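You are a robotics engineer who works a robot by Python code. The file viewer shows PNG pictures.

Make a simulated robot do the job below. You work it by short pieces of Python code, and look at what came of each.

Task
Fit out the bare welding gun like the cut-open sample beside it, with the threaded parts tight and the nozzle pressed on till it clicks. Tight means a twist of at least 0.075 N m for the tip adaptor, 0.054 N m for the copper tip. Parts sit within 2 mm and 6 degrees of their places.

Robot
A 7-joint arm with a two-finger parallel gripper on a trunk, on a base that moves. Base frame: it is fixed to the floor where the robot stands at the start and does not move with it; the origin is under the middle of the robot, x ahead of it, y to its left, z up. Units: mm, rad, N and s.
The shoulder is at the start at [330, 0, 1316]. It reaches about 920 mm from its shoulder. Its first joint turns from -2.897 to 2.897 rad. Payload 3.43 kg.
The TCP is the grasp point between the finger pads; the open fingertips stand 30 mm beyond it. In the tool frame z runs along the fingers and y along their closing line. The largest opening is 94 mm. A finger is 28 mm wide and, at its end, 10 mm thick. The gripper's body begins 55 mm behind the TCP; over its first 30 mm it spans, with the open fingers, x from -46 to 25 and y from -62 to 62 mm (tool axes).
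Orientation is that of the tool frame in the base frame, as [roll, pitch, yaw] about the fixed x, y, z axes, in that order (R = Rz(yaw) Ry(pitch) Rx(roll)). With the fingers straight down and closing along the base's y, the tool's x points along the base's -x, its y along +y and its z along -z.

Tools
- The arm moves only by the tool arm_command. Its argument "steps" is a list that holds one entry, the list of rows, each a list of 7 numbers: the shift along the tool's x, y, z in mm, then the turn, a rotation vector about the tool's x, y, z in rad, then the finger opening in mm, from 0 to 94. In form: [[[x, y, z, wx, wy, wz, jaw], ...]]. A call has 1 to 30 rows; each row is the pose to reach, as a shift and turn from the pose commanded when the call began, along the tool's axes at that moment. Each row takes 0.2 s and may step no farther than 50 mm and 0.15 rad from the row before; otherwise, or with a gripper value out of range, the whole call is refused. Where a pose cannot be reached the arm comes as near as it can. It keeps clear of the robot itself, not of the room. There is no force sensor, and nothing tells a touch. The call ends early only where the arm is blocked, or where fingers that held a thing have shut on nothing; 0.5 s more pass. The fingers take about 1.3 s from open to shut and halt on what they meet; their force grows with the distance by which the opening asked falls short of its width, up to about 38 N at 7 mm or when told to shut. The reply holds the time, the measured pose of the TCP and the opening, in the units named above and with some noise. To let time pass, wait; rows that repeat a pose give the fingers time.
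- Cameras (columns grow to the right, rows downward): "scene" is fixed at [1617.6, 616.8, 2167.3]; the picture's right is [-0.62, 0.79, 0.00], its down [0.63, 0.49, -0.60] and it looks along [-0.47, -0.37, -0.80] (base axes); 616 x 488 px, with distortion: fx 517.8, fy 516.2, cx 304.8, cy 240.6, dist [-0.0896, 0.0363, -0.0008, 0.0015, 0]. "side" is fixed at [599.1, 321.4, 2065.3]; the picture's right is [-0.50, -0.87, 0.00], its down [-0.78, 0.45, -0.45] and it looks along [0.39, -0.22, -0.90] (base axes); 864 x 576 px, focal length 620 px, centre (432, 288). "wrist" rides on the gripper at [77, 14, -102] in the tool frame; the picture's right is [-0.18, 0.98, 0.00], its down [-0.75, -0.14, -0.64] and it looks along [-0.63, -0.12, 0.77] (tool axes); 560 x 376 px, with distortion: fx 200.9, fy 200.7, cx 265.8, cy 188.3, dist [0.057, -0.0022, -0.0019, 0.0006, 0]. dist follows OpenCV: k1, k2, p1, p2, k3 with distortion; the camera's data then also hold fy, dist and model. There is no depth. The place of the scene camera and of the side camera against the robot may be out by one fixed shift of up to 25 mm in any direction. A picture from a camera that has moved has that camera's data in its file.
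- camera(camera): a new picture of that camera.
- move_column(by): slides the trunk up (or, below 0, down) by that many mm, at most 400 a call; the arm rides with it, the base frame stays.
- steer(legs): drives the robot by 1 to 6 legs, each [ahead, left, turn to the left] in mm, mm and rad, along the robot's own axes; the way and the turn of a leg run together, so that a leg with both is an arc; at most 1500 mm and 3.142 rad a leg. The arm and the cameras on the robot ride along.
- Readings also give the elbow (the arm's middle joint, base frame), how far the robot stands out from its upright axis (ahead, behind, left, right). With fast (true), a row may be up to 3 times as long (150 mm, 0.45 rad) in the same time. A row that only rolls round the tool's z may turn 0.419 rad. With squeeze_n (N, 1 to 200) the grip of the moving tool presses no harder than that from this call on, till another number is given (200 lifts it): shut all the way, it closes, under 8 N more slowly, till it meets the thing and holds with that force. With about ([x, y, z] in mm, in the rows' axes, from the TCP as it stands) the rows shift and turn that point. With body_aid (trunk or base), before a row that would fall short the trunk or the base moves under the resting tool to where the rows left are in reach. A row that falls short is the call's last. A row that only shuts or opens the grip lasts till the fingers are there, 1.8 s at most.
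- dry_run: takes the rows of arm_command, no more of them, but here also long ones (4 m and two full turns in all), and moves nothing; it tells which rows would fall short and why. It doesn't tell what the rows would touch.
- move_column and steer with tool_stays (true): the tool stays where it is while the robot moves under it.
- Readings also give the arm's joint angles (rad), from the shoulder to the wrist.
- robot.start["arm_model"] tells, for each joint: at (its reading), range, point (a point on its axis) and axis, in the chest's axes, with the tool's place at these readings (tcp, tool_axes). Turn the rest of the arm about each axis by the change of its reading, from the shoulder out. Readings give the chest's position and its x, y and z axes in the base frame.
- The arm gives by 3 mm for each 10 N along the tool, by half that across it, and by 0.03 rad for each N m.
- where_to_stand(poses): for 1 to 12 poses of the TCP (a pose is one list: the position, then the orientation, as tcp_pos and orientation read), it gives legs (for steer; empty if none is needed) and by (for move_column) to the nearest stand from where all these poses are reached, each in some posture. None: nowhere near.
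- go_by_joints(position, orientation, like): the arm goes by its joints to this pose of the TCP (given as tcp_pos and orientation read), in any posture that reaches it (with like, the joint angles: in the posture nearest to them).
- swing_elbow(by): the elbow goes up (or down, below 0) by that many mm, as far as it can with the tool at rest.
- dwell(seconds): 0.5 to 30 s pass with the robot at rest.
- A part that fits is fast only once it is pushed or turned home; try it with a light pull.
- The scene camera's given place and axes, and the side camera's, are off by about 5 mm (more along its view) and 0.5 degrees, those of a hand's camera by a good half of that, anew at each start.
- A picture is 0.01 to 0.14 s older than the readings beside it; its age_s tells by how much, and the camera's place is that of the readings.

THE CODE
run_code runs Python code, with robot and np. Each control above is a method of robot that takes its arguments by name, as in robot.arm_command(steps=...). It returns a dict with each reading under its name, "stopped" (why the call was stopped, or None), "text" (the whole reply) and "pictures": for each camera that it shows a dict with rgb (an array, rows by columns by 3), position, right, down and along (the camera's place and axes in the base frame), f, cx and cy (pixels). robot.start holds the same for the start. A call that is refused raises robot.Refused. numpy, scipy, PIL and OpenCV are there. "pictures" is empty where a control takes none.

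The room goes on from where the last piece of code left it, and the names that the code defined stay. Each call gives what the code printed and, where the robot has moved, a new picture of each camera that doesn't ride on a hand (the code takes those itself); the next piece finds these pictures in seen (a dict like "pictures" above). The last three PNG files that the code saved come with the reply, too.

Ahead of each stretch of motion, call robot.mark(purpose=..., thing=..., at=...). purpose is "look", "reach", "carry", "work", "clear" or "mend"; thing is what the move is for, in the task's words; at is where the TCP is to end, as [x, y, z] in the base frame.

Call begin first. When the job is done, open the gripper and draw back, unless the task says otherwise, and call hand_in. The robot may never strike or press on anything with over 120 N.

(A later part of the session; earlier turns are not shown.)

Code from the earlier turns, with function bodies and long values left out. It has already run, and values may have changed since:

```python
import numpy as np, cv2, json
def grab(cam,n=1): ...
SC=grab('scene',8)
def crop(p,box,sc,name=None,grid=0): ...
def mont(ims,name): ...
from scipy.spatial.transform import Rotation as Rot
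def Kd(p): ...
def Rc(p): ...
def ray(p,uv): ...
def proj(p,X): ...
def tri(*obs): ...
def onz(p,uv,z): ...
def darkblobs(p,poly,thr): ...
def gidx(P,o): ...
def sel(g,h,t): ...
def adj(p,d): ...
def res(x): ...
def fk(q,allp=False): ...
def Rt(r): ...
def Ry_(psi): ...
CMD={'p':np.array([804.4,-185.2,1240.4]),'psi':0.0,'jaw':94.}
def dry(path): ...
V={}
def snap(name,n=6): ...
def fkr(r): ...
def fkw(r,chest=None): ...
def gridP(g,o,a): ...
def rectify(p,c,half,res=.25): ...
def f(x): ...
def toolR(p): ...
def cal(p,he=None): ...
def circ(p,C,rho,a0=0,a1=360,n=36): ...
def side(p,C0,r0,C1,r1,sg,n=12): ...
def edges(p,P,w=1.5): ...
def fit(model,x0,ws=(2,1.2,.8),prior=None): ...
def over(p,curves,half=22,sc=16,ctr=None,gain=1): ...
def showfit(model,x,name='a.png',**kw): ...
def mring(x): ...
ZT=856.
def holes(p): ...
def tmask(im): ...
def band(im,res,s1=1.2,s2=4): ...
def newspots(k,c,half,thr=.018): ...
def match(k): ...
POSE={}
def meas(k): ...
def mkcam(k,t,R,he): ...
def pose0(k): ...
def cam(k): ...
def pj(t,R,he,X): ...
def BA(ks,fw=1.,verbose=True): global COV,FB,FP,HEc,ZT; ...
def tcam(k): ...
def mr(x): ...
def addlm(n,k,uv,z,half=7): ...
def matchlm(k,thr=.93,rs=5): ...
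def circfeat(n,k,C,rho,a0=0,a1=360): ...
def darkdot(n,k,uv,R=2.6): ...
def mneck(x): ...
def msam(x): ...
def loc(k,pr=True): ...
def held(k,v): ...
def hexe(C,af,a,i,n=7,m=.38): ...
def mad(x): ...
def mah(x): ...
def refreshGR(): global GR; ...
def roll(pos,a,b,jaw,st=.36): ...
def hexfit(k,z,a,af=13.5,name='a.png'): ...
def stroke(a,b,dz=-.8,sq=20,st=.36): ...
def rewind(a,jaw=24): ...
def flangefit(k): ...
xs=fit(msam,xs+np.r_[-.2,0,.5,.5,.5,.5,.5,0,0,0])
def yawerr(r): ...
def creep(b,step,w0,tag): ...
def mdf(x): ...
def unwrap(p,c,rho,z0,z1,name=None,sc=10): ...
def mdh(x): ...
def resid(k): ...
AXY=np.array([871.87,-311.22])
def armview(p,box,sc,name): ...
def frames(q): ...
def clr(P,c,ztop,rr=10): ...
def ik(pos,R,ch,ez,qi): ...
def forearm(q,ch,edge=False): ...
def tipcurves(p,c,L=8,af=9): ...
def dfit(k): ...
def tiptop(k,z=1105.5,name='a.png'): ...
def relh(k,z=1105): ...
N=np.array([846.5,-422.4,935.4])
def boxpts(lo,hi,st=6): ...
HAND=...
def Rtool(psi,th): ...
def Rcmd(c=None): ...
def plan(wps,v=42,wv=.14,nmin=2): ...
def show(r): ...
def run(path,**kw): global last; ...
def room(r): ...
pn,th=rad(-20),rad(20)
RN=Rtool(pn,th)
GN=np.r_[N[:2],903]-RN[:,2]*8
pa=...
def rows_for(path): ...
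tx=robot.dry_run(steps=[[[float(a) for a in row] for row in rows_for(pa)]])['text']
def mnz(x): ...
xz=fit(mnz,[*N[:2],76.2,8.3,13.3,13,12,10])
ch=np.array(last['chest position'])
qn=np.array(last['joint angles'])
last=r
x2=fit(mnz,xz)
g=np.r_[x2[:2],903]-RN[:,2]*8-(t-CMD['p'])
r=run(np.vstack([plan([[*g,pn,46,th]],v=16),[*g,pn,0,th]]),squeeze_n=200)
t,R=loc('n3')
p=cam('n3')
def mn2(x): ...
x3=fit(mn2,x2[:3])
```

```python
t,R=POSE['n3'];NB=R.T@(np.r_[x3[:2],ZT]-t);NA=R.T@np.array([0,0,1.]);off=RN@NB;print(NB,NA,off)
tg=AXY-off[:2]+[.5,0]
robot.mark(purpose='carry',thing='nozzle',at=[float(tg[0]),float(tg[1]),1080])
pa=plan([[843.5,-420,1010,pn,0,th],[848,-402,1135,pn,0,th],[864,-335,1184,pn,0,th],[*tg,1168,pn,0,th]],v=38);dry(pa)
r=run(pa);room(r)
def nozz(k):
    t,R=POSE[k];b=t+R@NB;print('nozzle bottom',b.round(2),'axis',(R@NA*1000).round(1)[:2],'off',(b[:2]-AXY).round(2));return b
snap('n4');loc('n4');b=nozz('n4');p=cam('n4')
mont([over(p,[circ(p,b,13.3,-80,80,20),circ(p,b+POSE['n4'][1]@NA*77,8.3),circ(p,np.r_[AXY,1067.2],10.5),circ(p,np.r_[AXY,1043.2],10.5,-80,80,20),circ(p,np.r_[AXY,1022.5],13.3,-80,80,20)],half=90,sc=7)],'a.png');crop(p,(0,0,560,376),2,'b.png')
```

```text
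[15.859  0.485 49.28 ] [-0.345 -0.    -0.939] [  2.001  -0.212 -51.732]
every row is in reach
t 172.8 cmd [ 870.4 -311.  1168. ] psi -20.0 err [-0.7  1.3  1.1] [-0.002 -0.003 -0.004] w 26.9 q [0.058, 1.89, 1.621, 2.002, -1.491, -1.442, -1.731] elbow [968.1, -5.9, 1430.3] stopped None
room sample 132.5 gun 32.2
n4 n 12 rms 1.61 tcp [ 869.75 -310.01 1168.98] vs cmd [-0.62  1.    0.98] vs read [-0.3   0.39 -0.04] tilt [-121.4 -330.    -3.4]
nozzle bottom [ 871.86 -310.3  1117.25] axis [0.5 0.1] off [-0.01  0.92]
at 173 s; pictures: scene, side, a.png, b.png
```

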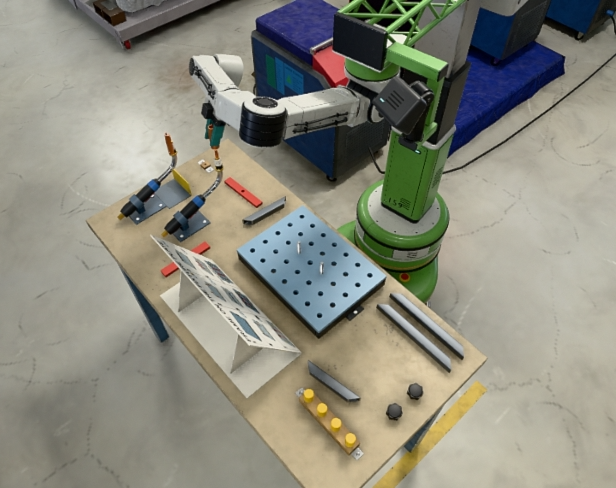

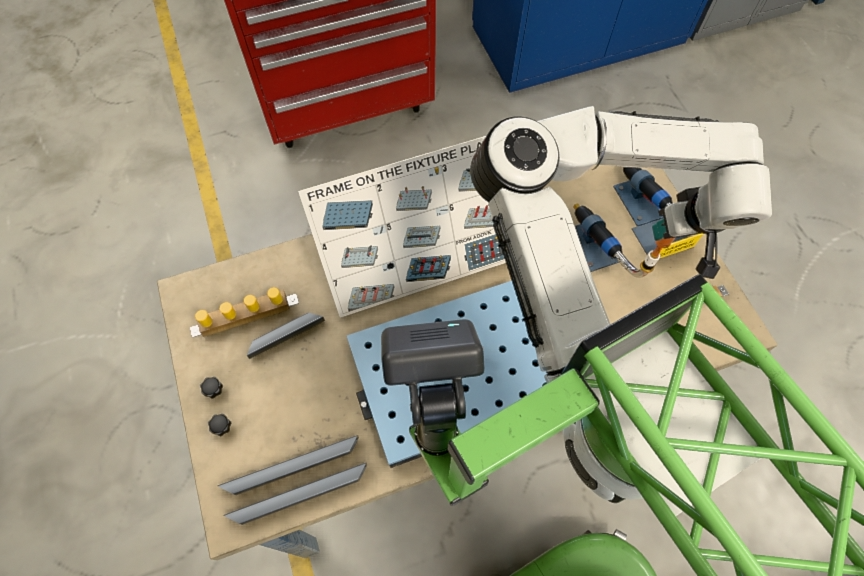

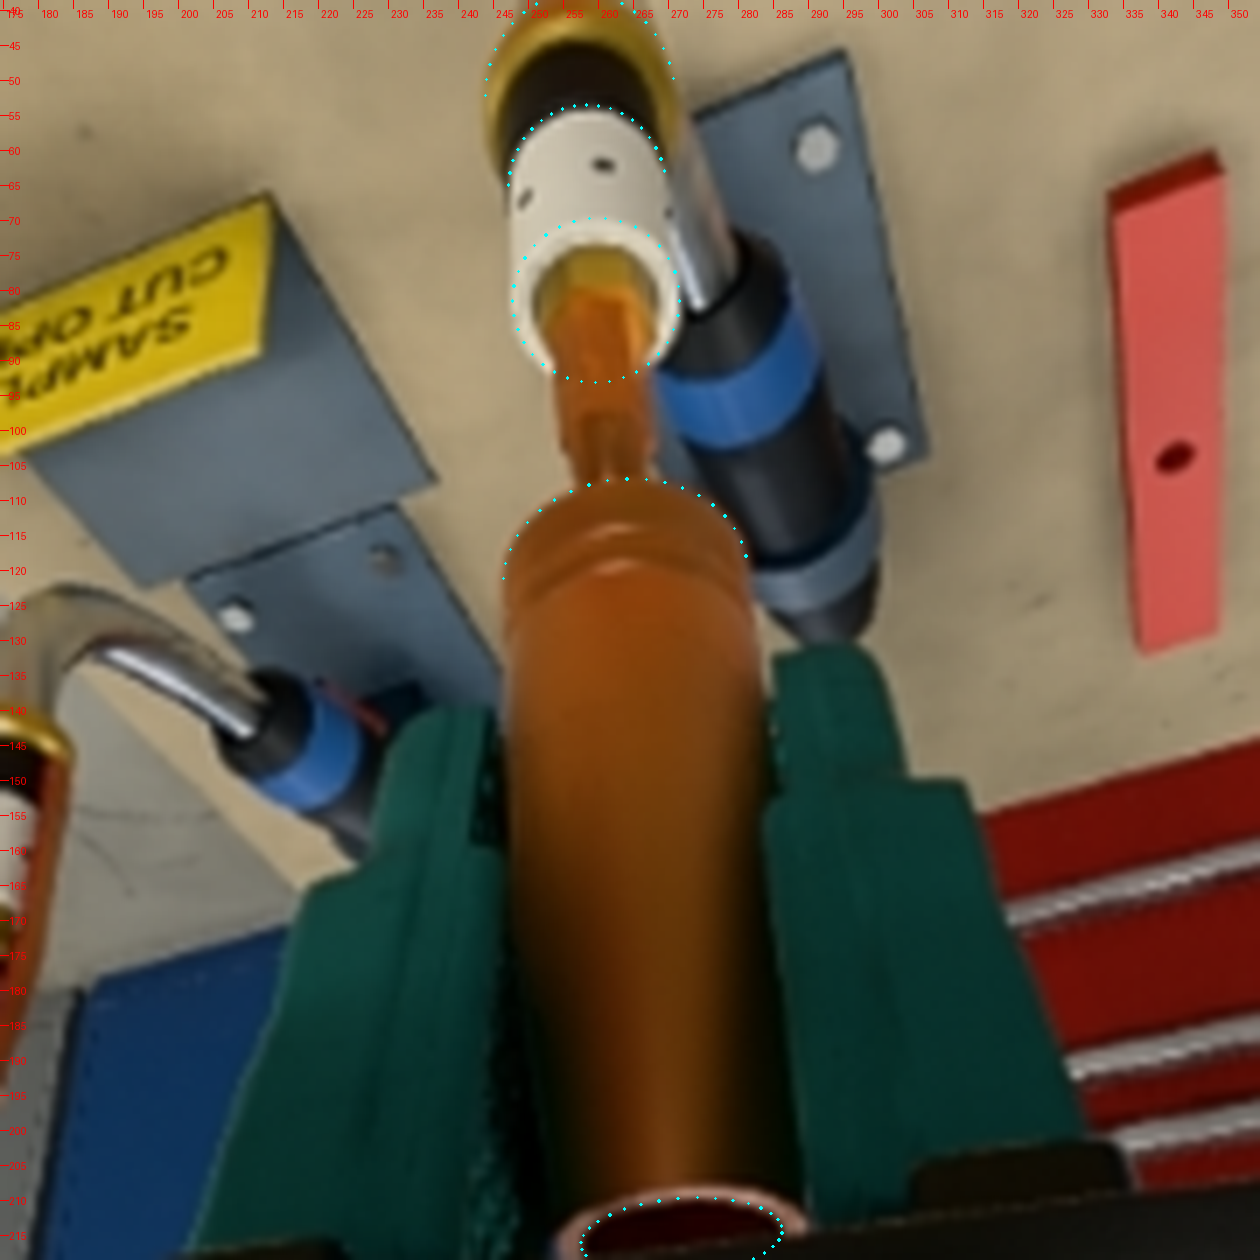

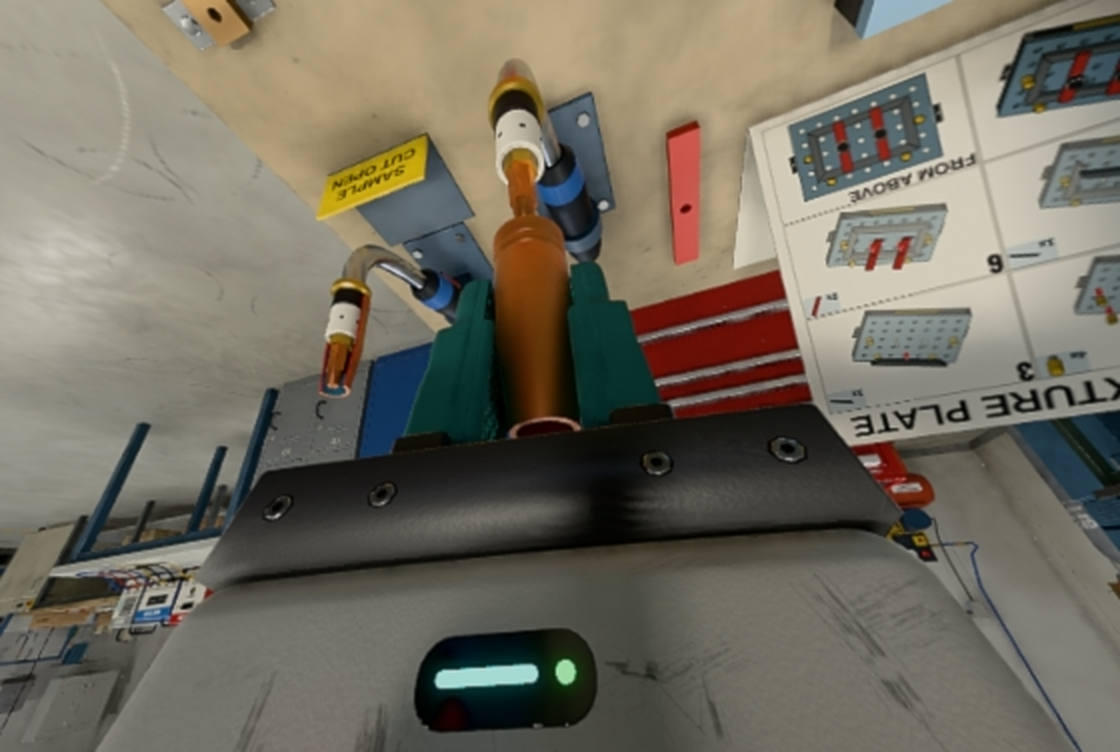

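```python
def dfit2(k,top=True):
    p=cam(k)
    def m(x):
        c=lambda z:np.r_[x[:2],z];o=[(p,circ(p,c(1043.2),10.5,-75,75)),(p,side(p,c(1046),10.5,c(1060),10.5,1)),(p,side(p,c(1046),10.5,c(1060),10.5,-1))]
        return o+([(p,circ(p,c(1067.2),7.75,-100,100))] if top else [])
    return fit(m,[*AXY])
c=dfit2('n4');d=c-b[:2];print(d)
r=run(plan([[CMD['p'][0]+d[0],CMD['p'][1]+d[1]*.85,1121.5,pn,0,th]],v=18))
snap('n5');loc('n5');b=nozz('n5');c=dfit2('n5',False);print(c-b[:2]);p=cam('n5')
mont([over(p,[circ(p,b,13.3,-80,80,20),circ(p,np.r_[c,1067.2],10.5,-80,80,20),circ(p,np.r_[c,1043.2],10.5,-80,80,20),circ(p,np.r_[AXY,1022.5],13.3,-80,80,20)],half=36,sc=14)],'a.png')
```

```text
fit [ 872.22 -311.37] rms 0.289 89
[ 0.357 -1.067]
t 174.2 cmd [ 870.7 -311.9 1121.5] psi -20.0 err [-1.4  0.8  0.7] [-0.002 -0.003 -0.004] w 26.9 q [0.087, 1.827, 1.707, 2.009, -1.396, -1.401, -1.778] elbow [973.1, -21.2, 1404.5] stopped None
n5 n 17 rms 2.28 tcp [ 869.43 -311.7  1122.1 ] vs cmd [-1.29  0.22  0.6 ] vs read [-0.18 -0.52 -0.04] tilt [-122.3 -330.3   -4.1]
nozzle bottom [ 871.57 -312.04 1070.37] axis [0.1 0.8] off [-0.3  -0.82]
fit [ 872.35 -311.41] rms 0.221 58
[0.782 0.626]
at 174 s; pictures: scene, side, a.png
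```

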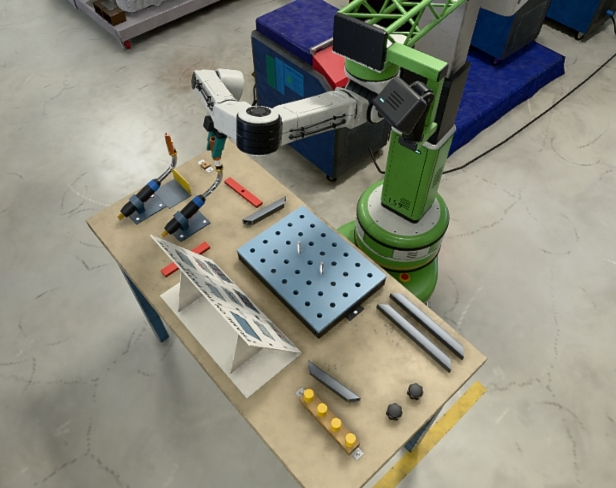

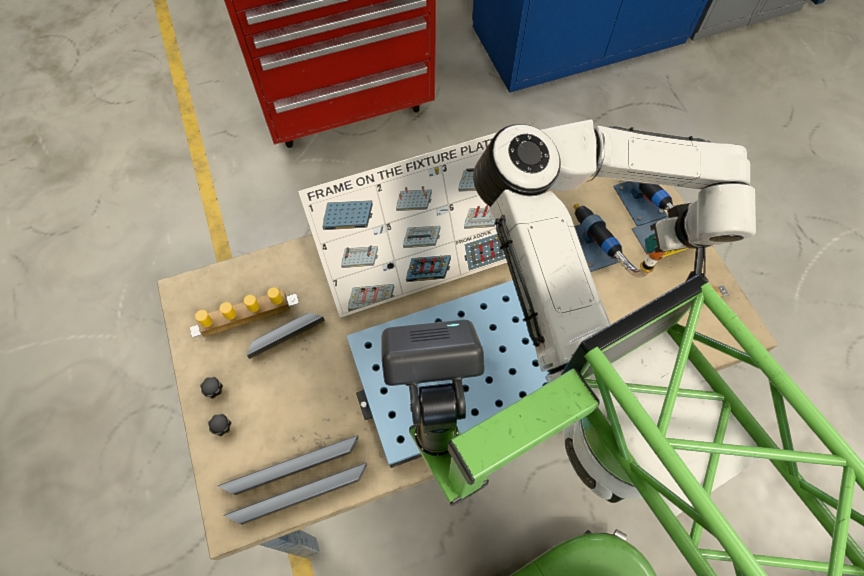

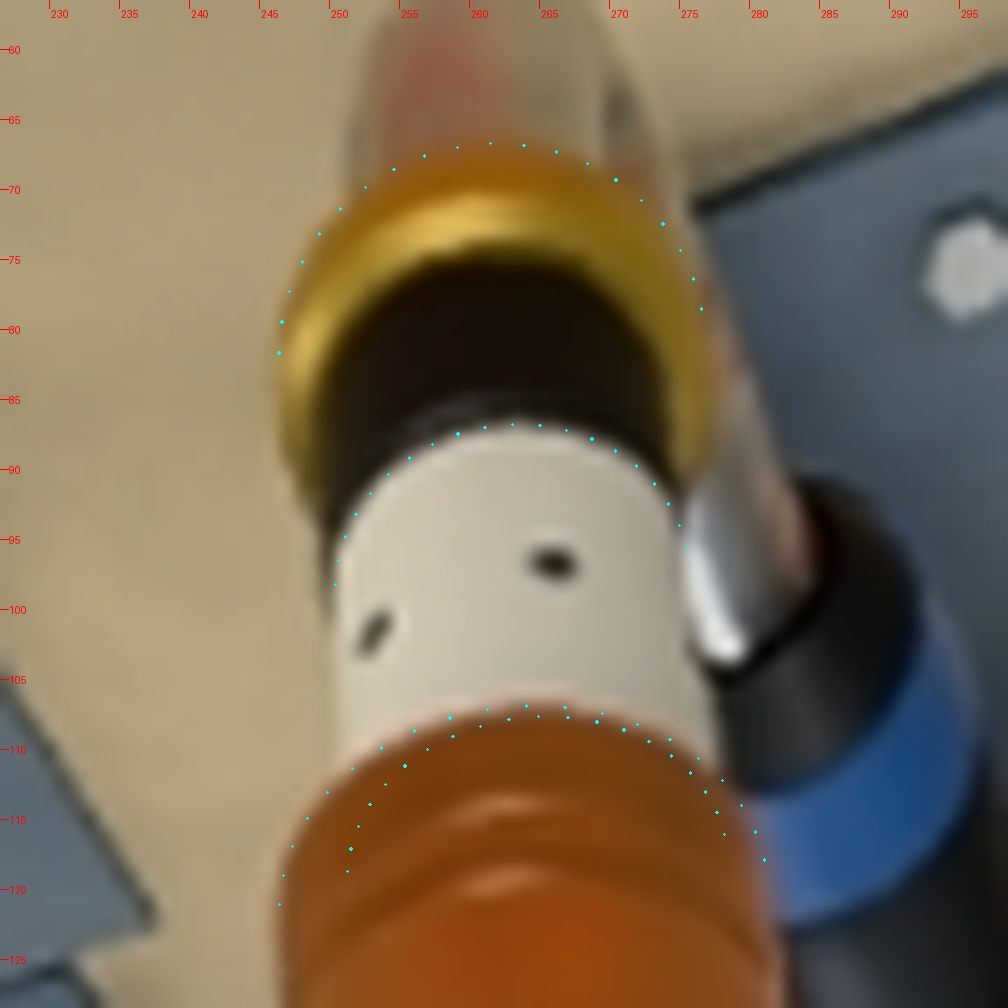

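```python
q=CMD['p'][:2]+[.6,.6]
r=run([[*q,z,pn,0,th] for z in(1120.5,1118.5,1116,1113.5)])
snap('n6');loc('n6');b=nozz('n6');p=cam('n6')
mont([over(p,[circ(p,b,13.3,-80,80,20),circ(p,np.r_[c,1043.2],10.5,-80,80,20),circ(p,np.r_[AXY,1022.5],13.3,-80,80,20)],half=36,sc=14)],'a.png')
```

```text
t 175.3 cmd [ 871.3 -311.3 1113.5] psi -20.0 err [-1.2  1.1 -0.3] [-0.001 -0.001 -0.004] w 26.9 q [0.089, 1.813, 1.721, 2.011, -1.379, -1.398, -1.784] elbow [974.1, -16.9, 1398.2] stopped None
n6 n 16 rms 1.47 tcp [ 870.25 -311.02 1113.64] vs cmd [-1.08  0.3   0.14] vs read [ 0.03 -0.5   0.1 ] tilt [-121.3 -329.4   -4.5]
nozzle bottom [ 872.33 -311.3  1061.91] axis [ 1.  -0.3] off [ 0.46 -0.08]
at 175 s; pictures: scene, side, a.png
```

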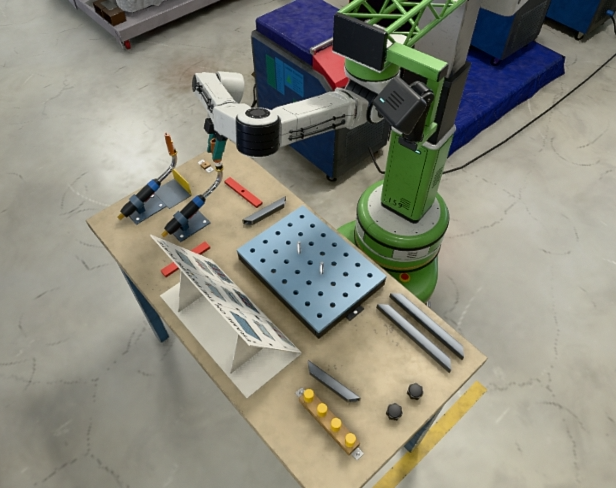

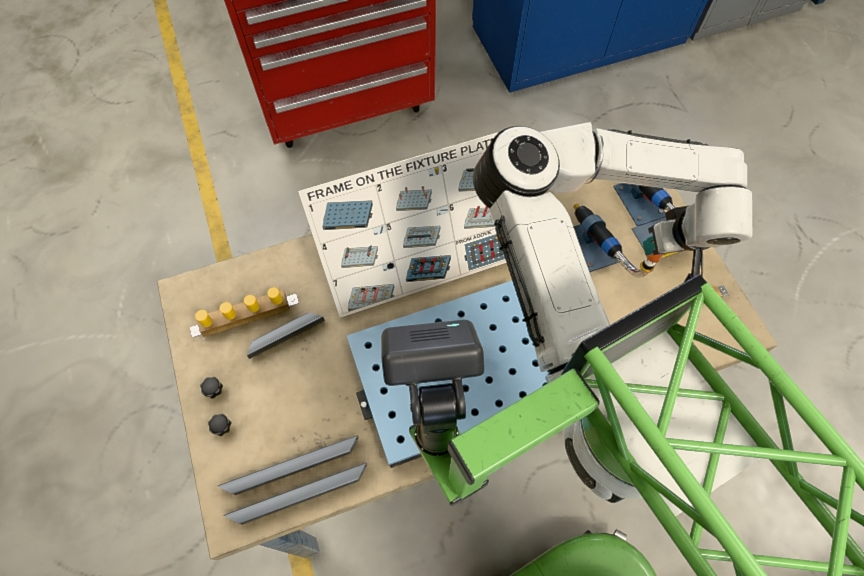

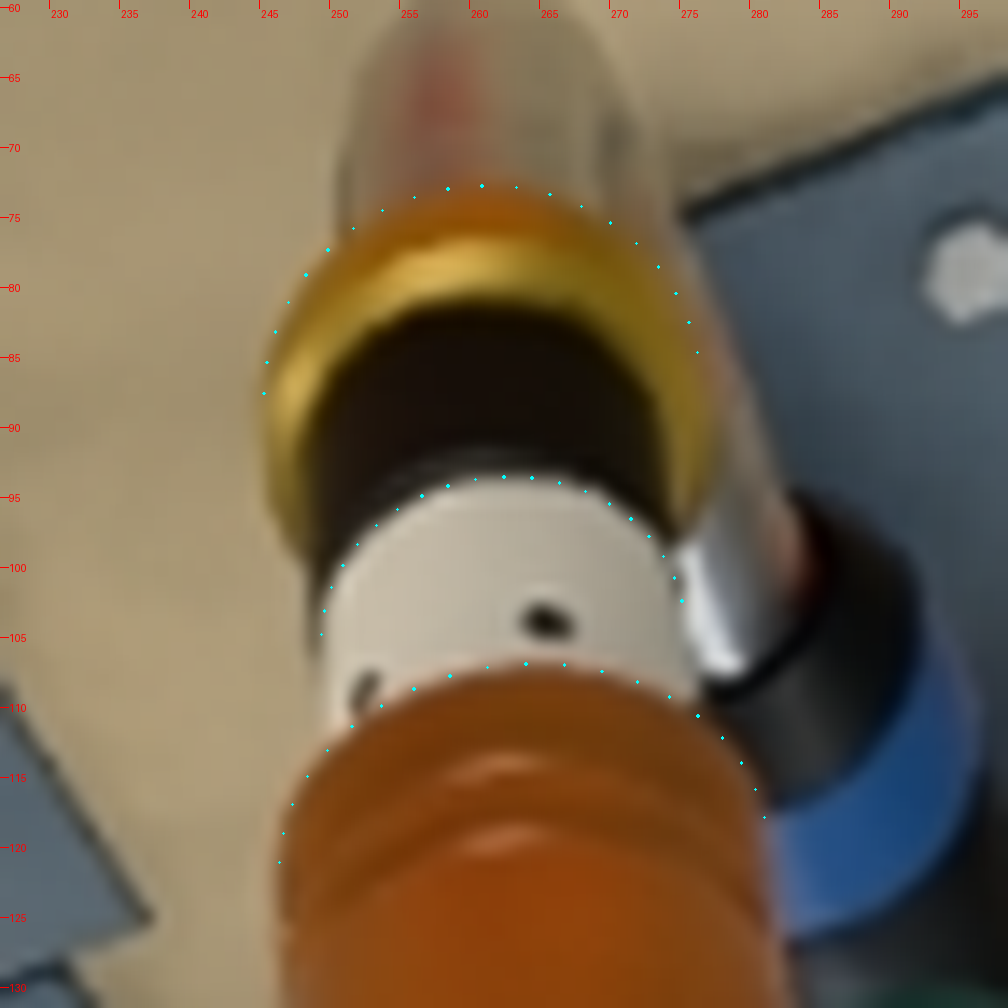

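```python
cr=fit(lambda x:[(p,circ(p,np.r_[x[:2],1028.5],10.75,-80,80))],[*AXY]);d=np.clip((cr-b[:2])*.7,-.8,.8);print(d)
q=CMD['p'][:2]+d
r=run(plan([[*q,1100,pn,0,th],[*q,1089,pn,0,th]],v=6))
snap('n7');loc('n7');b=nozz('n7');p=cam('n7')
mont([over(p,[circ(p,b,13.3,-80,80,20),circ(p,np.r_[AXY,1022.5],13.3,-80,80,20)],half=30,sc=14)],'a.png')
```

```text
fit [ 871.42 -311.59] rms 0.182 36
[-0.637 -0.205]
t 176.7 cmd [ 870.7 -311.5 1089. ] psi -20.0 err [-0.5  0.6  1.7] [ 0.    -0.003 -0.003] w 26.9 q [0.101, 1.772, 1.758, 2.009, -1.325, -1.388, -1.803] elbow [977.5, -25.5, 1386.4] stopped None
n7 n 18 rms 2.13 tcp [ 870.14 -310.92 1090.52] vs cmd [-0.54  0.6   1.52] vs read [-0.18 -0.21 -0.34] tilt [-121.4 -330.4   -3. ]
nozzle bottom [ 872.27 -311.22 1038.79] axis [0.2 0.1] off [0.4 0. ]
at 177 s; pictures: scene, side, a.png
```

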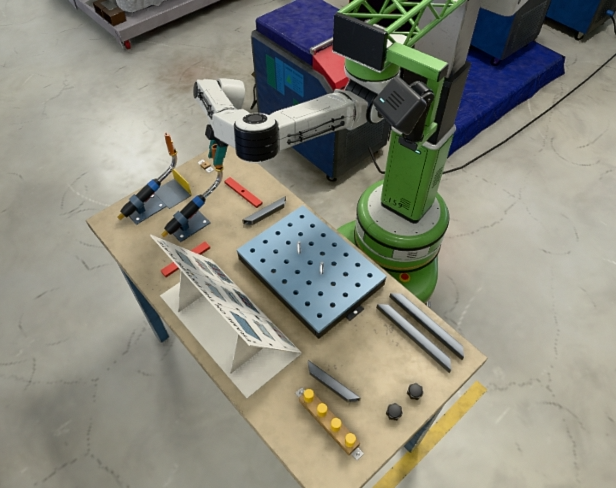

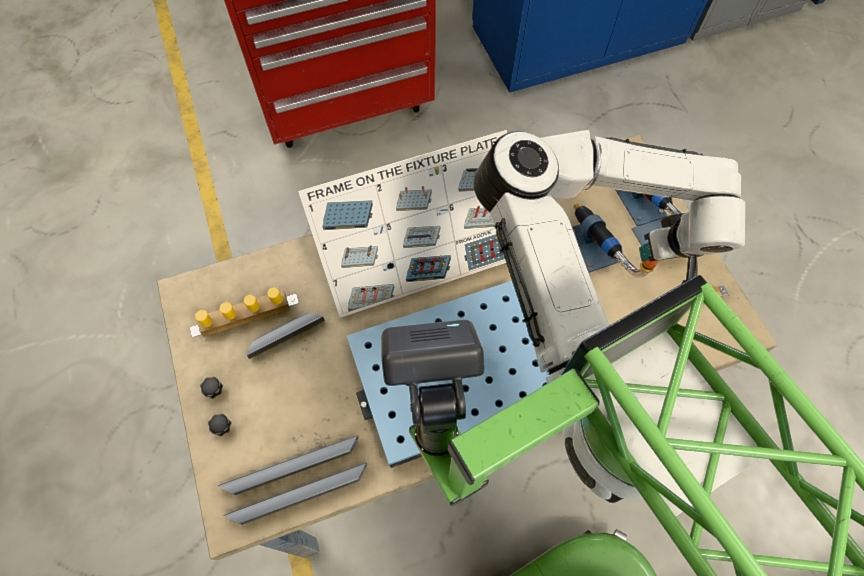

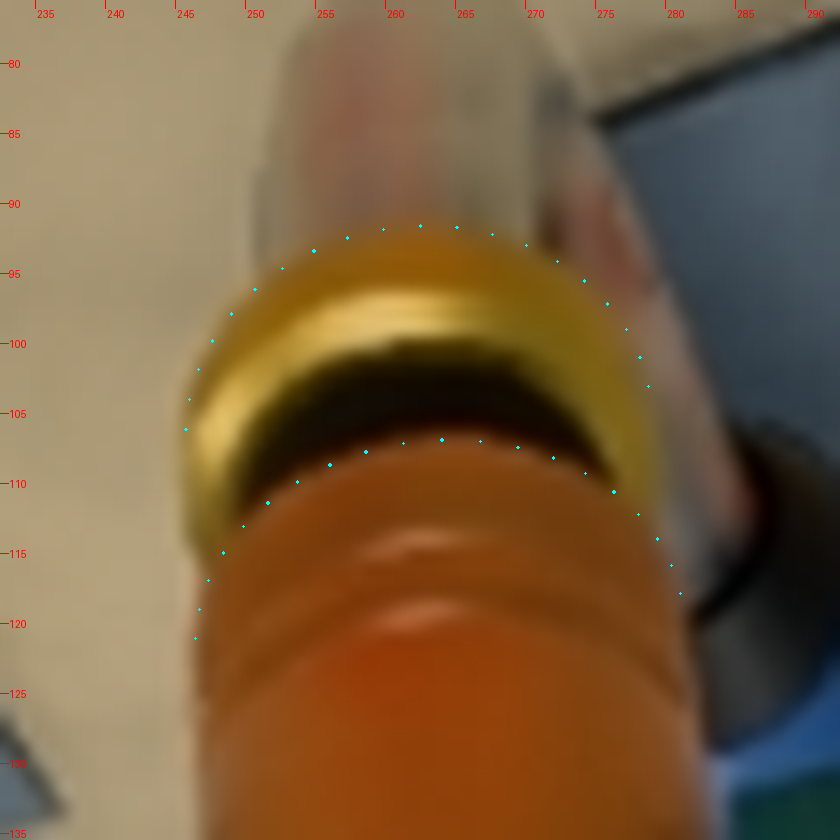

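```python
robot.mark(purpose='work',thing='nozzle',at=[870,-311,1080])
q=CMD['p'][:2].copy()-[.2,0];u=np.array([np.cos(pn),np.sin(pn)])
pz=lambda z:[*(q+u*.15*(1079.5-z if z<1079.5 else 0)),z,pn,0,th]
r=run([pz(z) for z in(1087,1084,1081,1078,1075.5,1073.5)])
snap('n8');loc('n8');b=nozz('n8');p=cam('n8')
mont([over(p,[circ(p,b,13.3,-80,80,20),circ(p,np.r_[AXY,1022.5],13.3,-80,80,20)],half=30,sc=14)],'a.png')
```

```text
t 178.1 cmd [ 871.3 -311.8 1073.5] psi -20.0 err [-0.6  0.5  8.6] [ 0.001 -0.004 -0.006] w 26.9 q [0.108, 1.763, 1.78, 2.005, -1.307, -1.374, -1.812] elbow [977.5, -25.5, 1379.9] stopped None
n8 n 18 rms 1.73 tcp [ 870.15 -310.87 1080.89] vs cmd [-1.18  0.95  7.39] vs read [-0.71 -0.67 -0.55] tilt [-121.5 -330.9   -4.6]
nozzle bottom [ 872.31 -311.17 1029.16] axis [-0.4 -0. ] off [0.44 0.05]
at 178 s; pictures: scene, side, a.png
```

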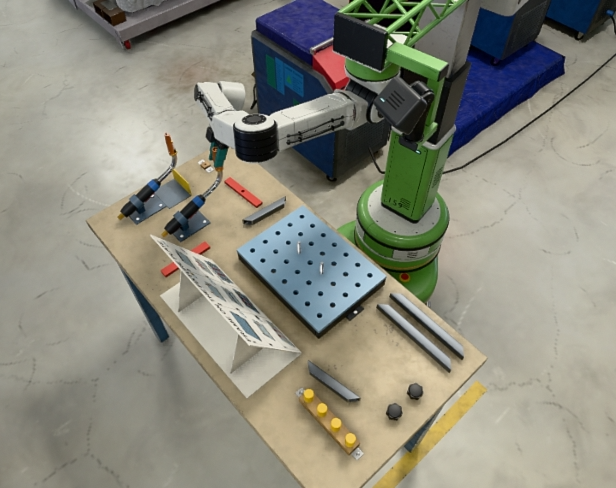

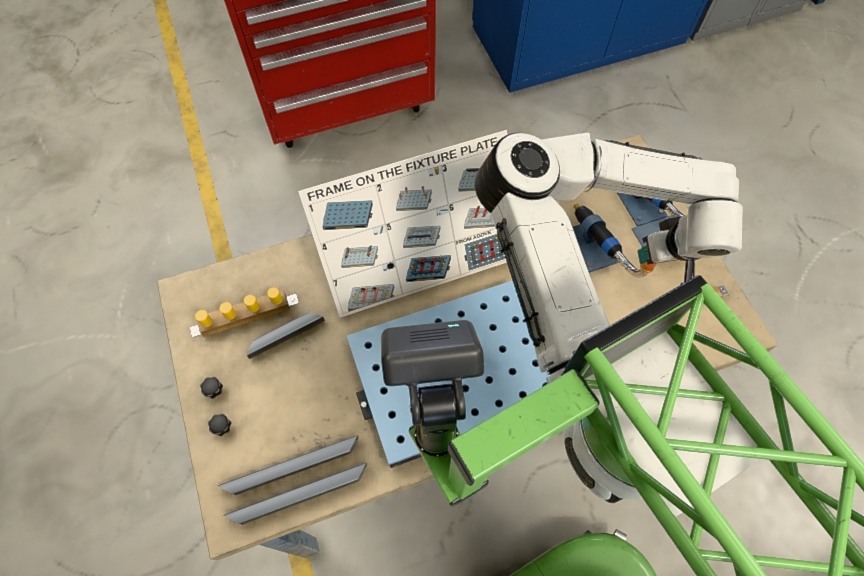

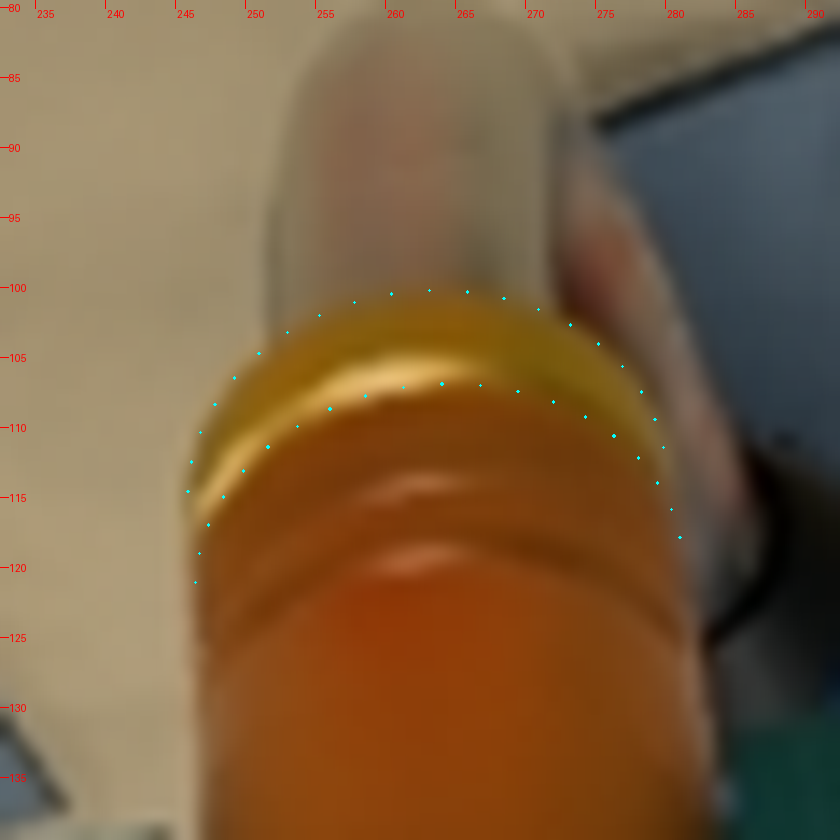

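```python
r=run([pz(z) for z in(1071.5,1071,1076,1080.5,1083)])
snap('n9');loc('n9');b=nozz('n9');p=cam('n9')
mont([over(V[k],[],half=30,sc=13,ctr=(263,110)) for k in('n8','n9')],'a.png')
```

```text
t 179.3 cmd [ 870.5 -311.5 1083. ] psi -20.0 err [ 0.2  0.1 -0.9] [ 0.002 -0.002 -0.006] w 26.9 q [0.106, 1.763, 1.777, 2.007, -1.309, -1.379, -1.812] elbow [977.5, -25.5, 1379.9] stopped None
n9 n 18 rms 1.73 tcp [ 870.23 -311.12 1080.9 ] vs cmd [-0.26  0.4  -2.1 ] vs read [-0.76 -1.05 -0.56] tilt [-119.7 -330.1   -4.2]
nozzle bottom [ 872.35 -311.33 1029.17] axis [ 0.4 -1.7] off [ 0.48 -0.11]
at 179 s; pictures: scene, side, a.png
```

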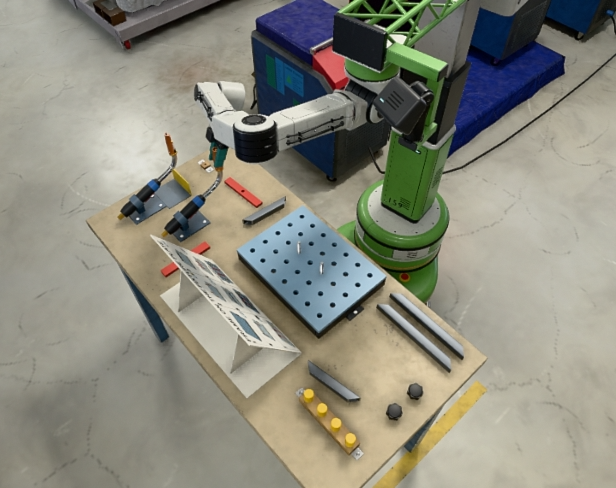

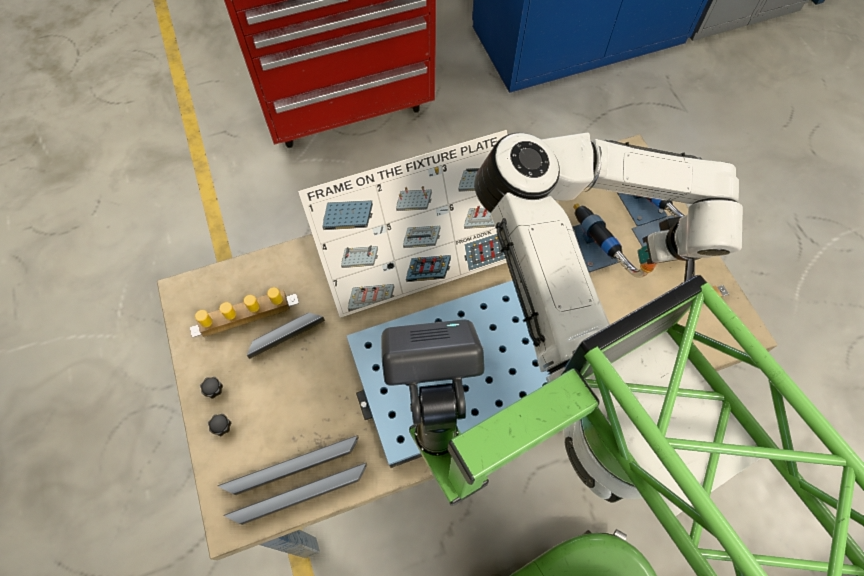

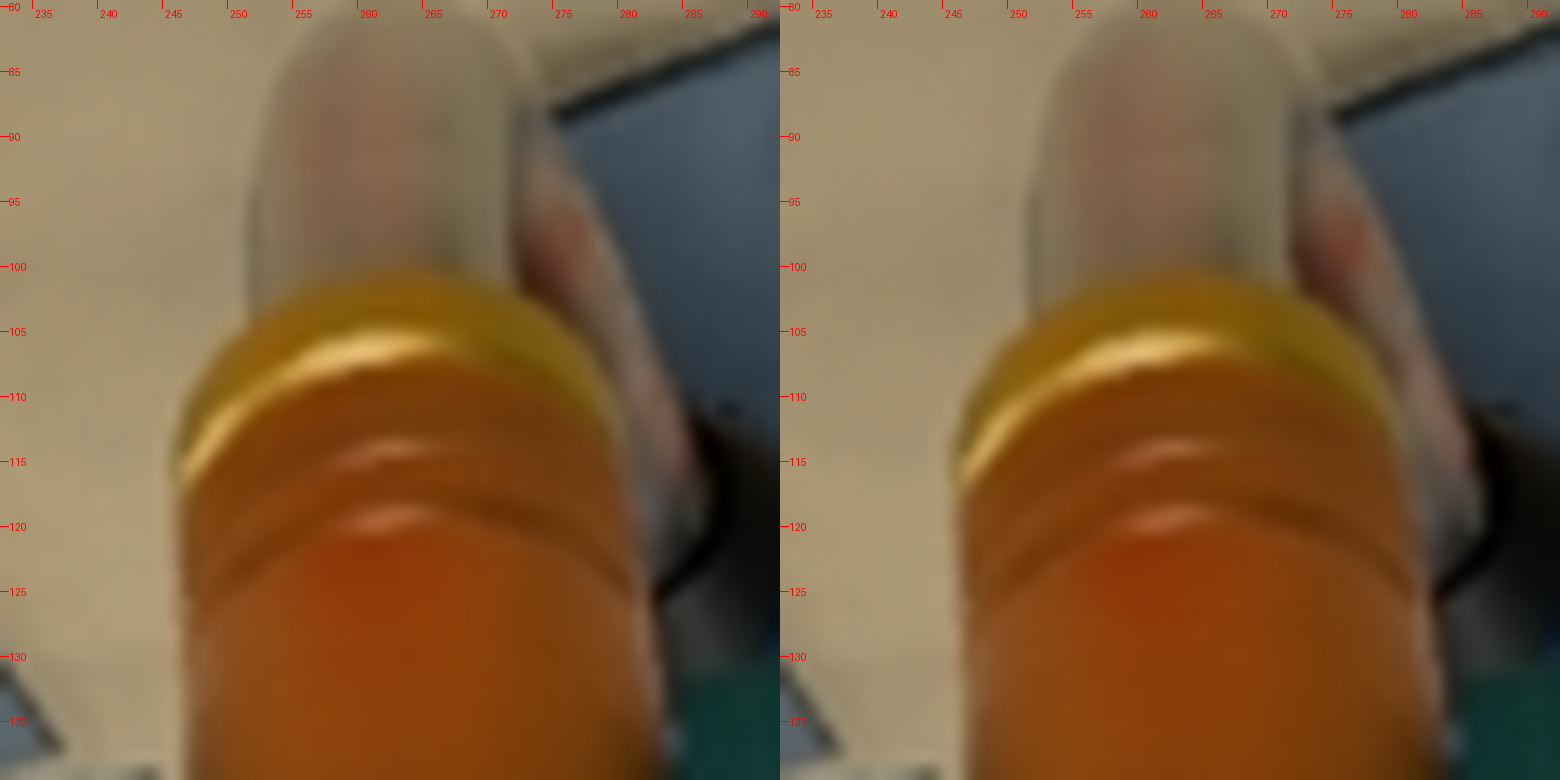

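```python
robot.mark(purpose='clear',thing='nozzle',at=[835,-298,1205])
r=run([[*CMD['p'],pn,55,th]]);snap('n10');loc('n10')
r=run(plan([[864,-309,1140,pn,70,th],[835,-298,1205,pn,94,th]],v=32))
snap('f');loc('f');p=cam('f');crop(p,(100,30,360,230),5,'a.png',grid=20)
xf=fit(lambda x:[(p,circ(p,np.r_[x[0]*np.array([.5,.866])+AXY,x[1]],8.3))],[0,1106]);print('nozzle top',xf)
xs2=fit(lambda x:[(p,circ(p,np.r_[x[0]*np.array([.75,.66])+xs[:2],x[1]],8.3,130,280))],[0,1106]);print('sample top',xs2)
mont([over(p,[],half=45,sc=9,ctr=proj(p,[*c_,1068])[0],gain=1.3) for c_ in(AXY,xs[:2])],'b.png')
S2=grab('scene',8);mont([crop(SC,(80,120,500,488),2),crop(S2,(80,120,500,488),2)],'c.png')
```

```text
t 180.3 cmd [ 870.5 -311.5 1083. ] psi -20.0 err [0.1 0.6 1. ] [ 0.002 -0.002 -0.006] w 54.7 q [0.106, 1.765, 1.772, 2.004, -1.314, -1.381, -1.806] elbow [977.2, -27.1, 1380.5] stopped None
n10 n 18 rms 2.17 tcp [ 870.85 -311.53 1083.59] vs cmd [ 0.36 -0.01  0.59] vs read [-0.78 -0.65 -0.58] tilt [-120.2 -329.6   -4.5]
t 181.9 cmd [ 835. -298. 1205.] psi -20.0 err [-1.  -0.9 -1.1] [-0.004 -0.004 -0.006] w 94.1 q [0.068, 1.894, 1.496, 2.072, -1.546, -1.559, -1.803] elbow [965.9, -13.0, 1438.5] stopped None
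f n 17 rms 1.95 tcp [ 833.88 -298.33 1204.75] vs cmd [-1.12 -0.33 -0.25] vs read [-0.13  0.02  0.01] tilt [-123.1 -331.1   -5.1]
fit [  -0.37 1107.21] rms 0.138 36
nozzle top [  -0.373 1107.213]
fit [  -0.26 1107.83] rms 0.183 16
sample top [  -0.26  1107.833]
at 182 s; pictures: scene, side, a.png, b.png, c.png
```

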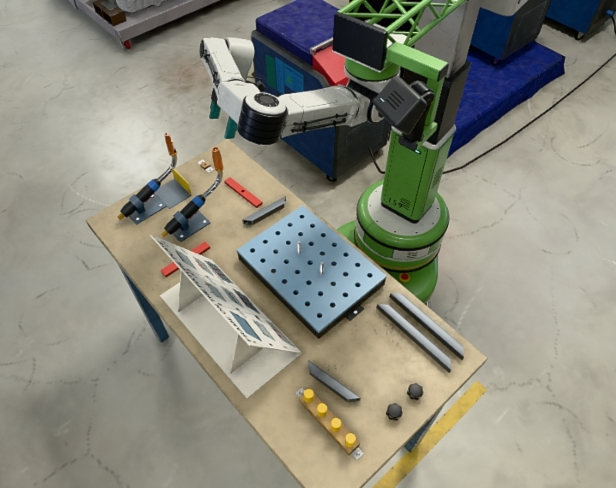

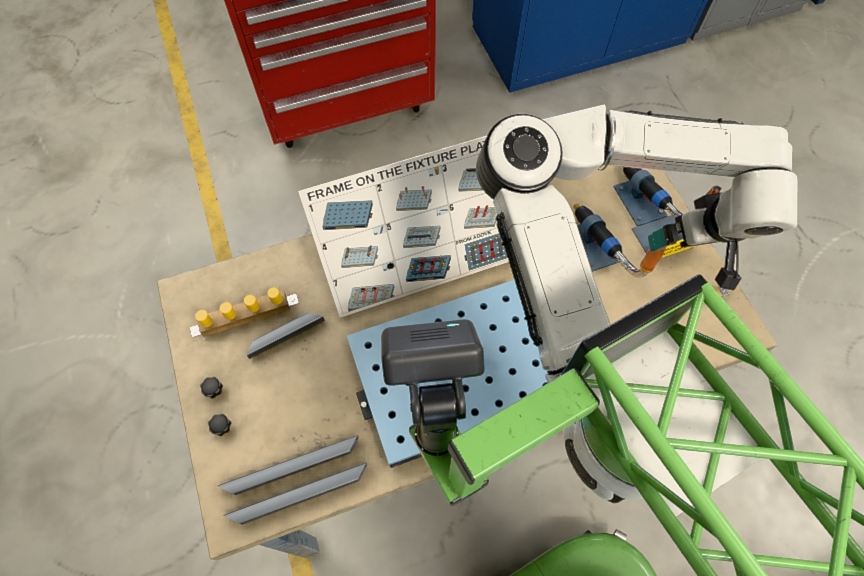

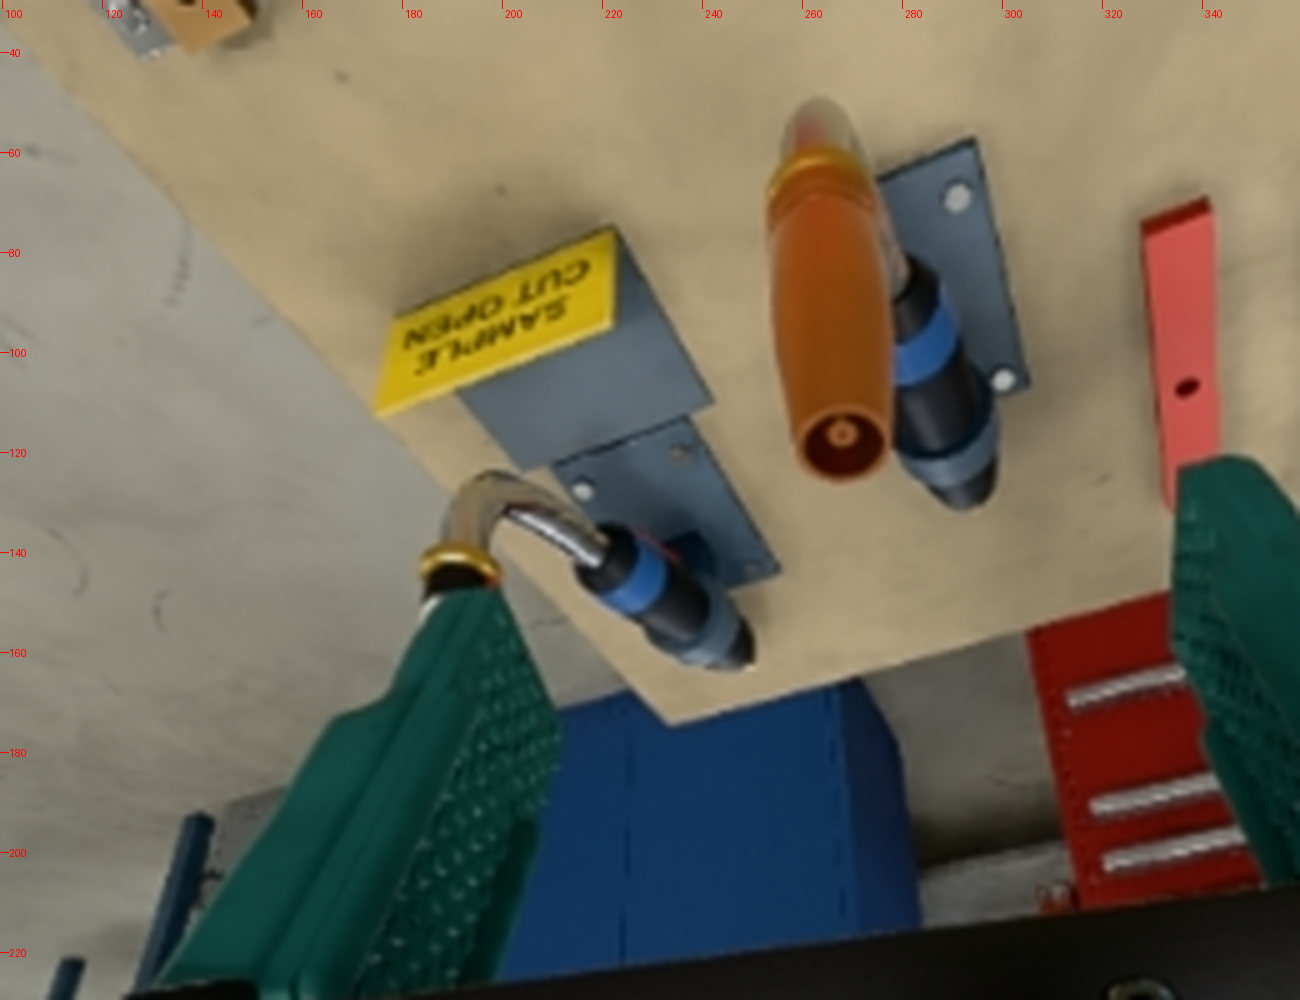

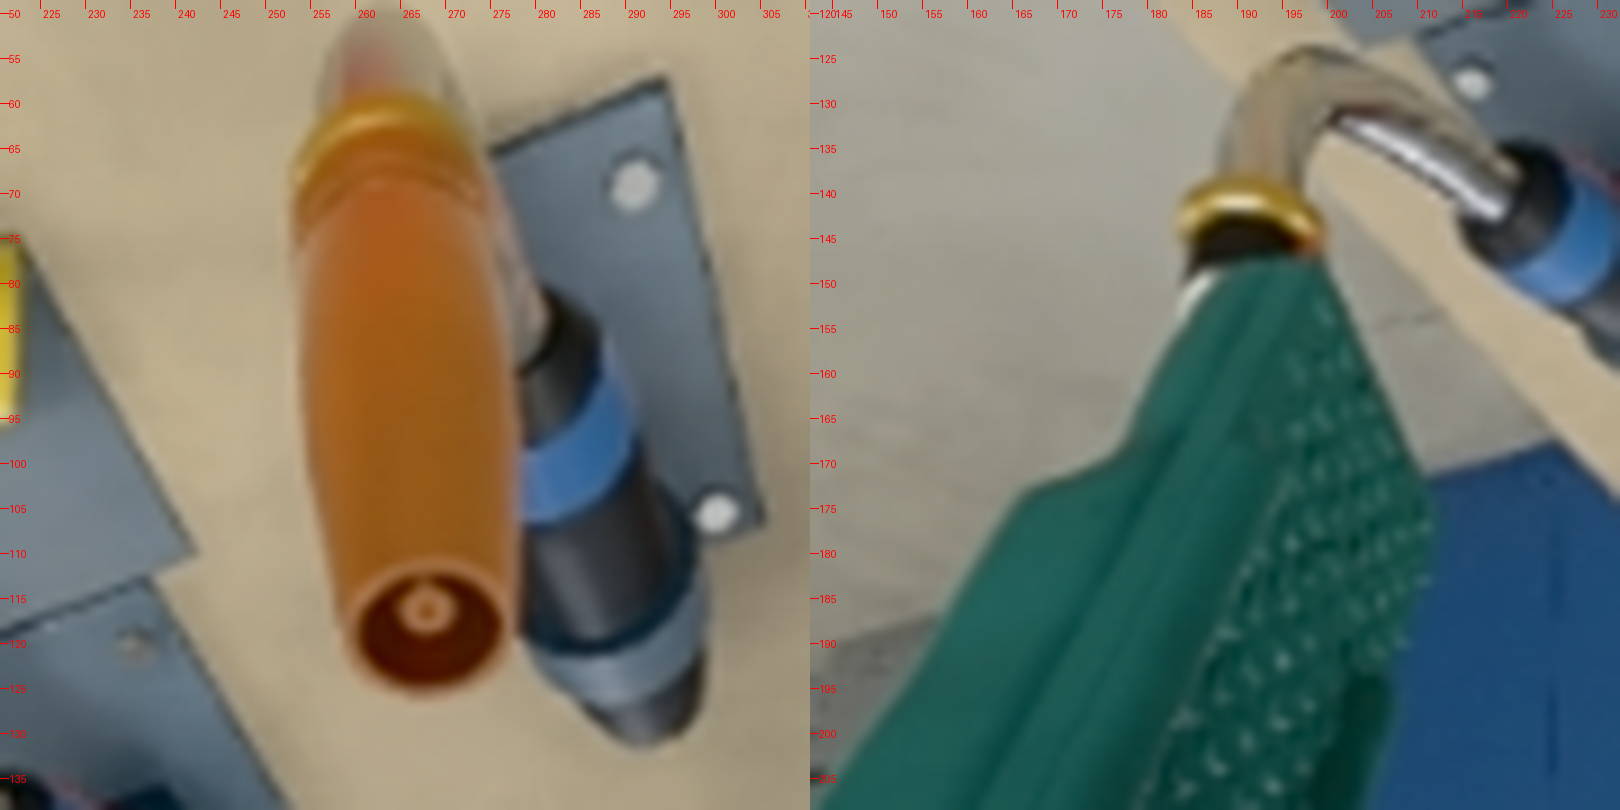

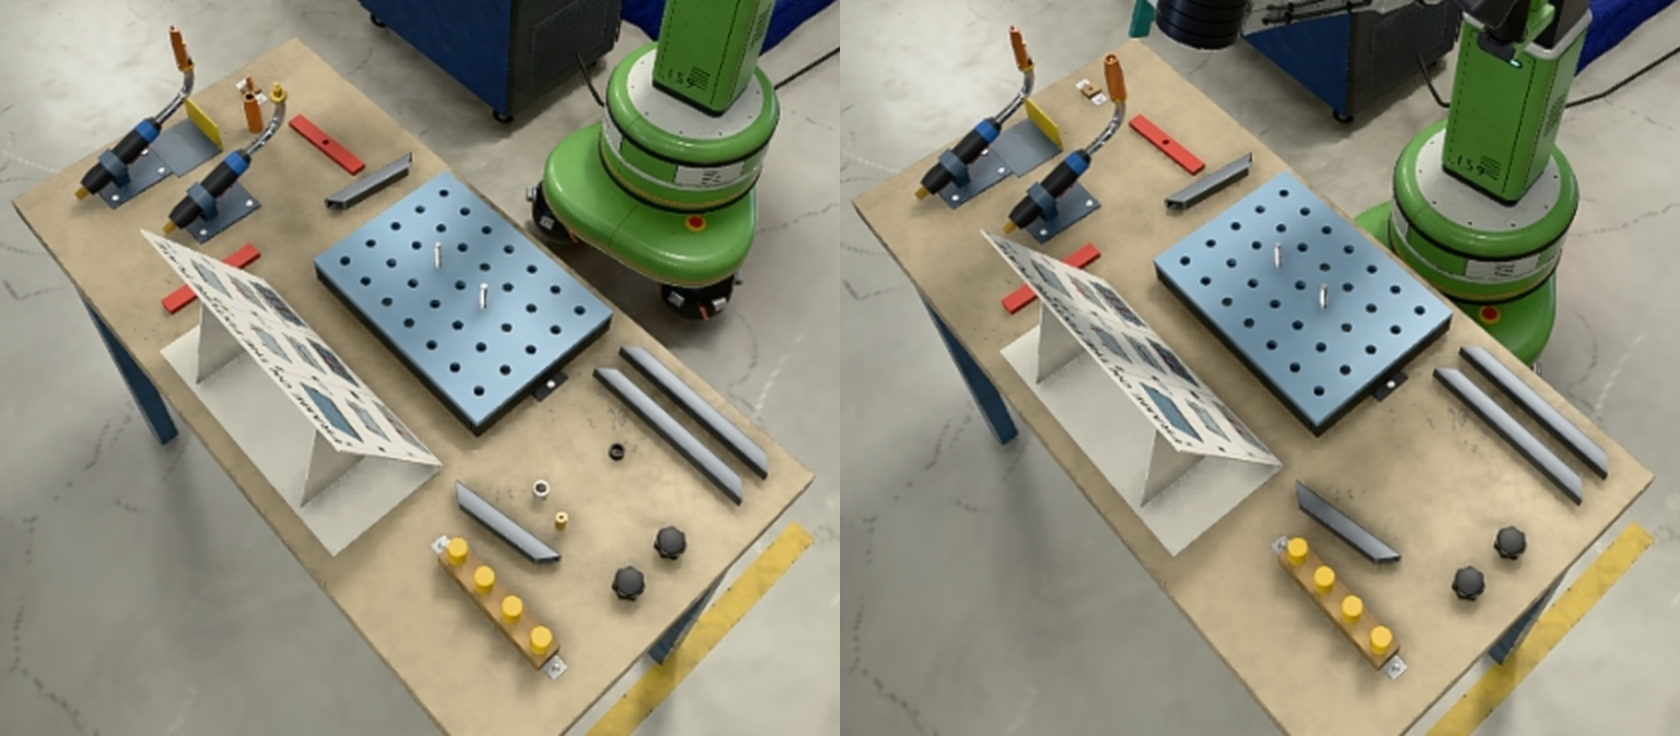

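```python
vs=[cam(k) for k in('g2','n4','n9')]
m=lambda x:[(q,circ(q,np.array(x[:3]),8.3,130,260,16)) for q in vs]
x=fit(m,[*xs[:2],1106.5],prior=lambda x:(x[:2]-xs[:2])*2);showfit(m,x,half=18,sc=14)
p=cam('f');u=darkdot('tt','f',(268,116.3),1.8);o,d=ray(p,u);s=((AXY-o[:2])@d[:2])/(d[:2]@d[:2]);print('tip top',o+s*d,'sample tip top',xs[6])
```

```text
fit [ 913.41 -481.41 1106.01] rms 0.155 34
tip top [ 871.69  -311.603 1103.684] sample tip top 1103.674188479346
at 182 s; pictures: a.png
```

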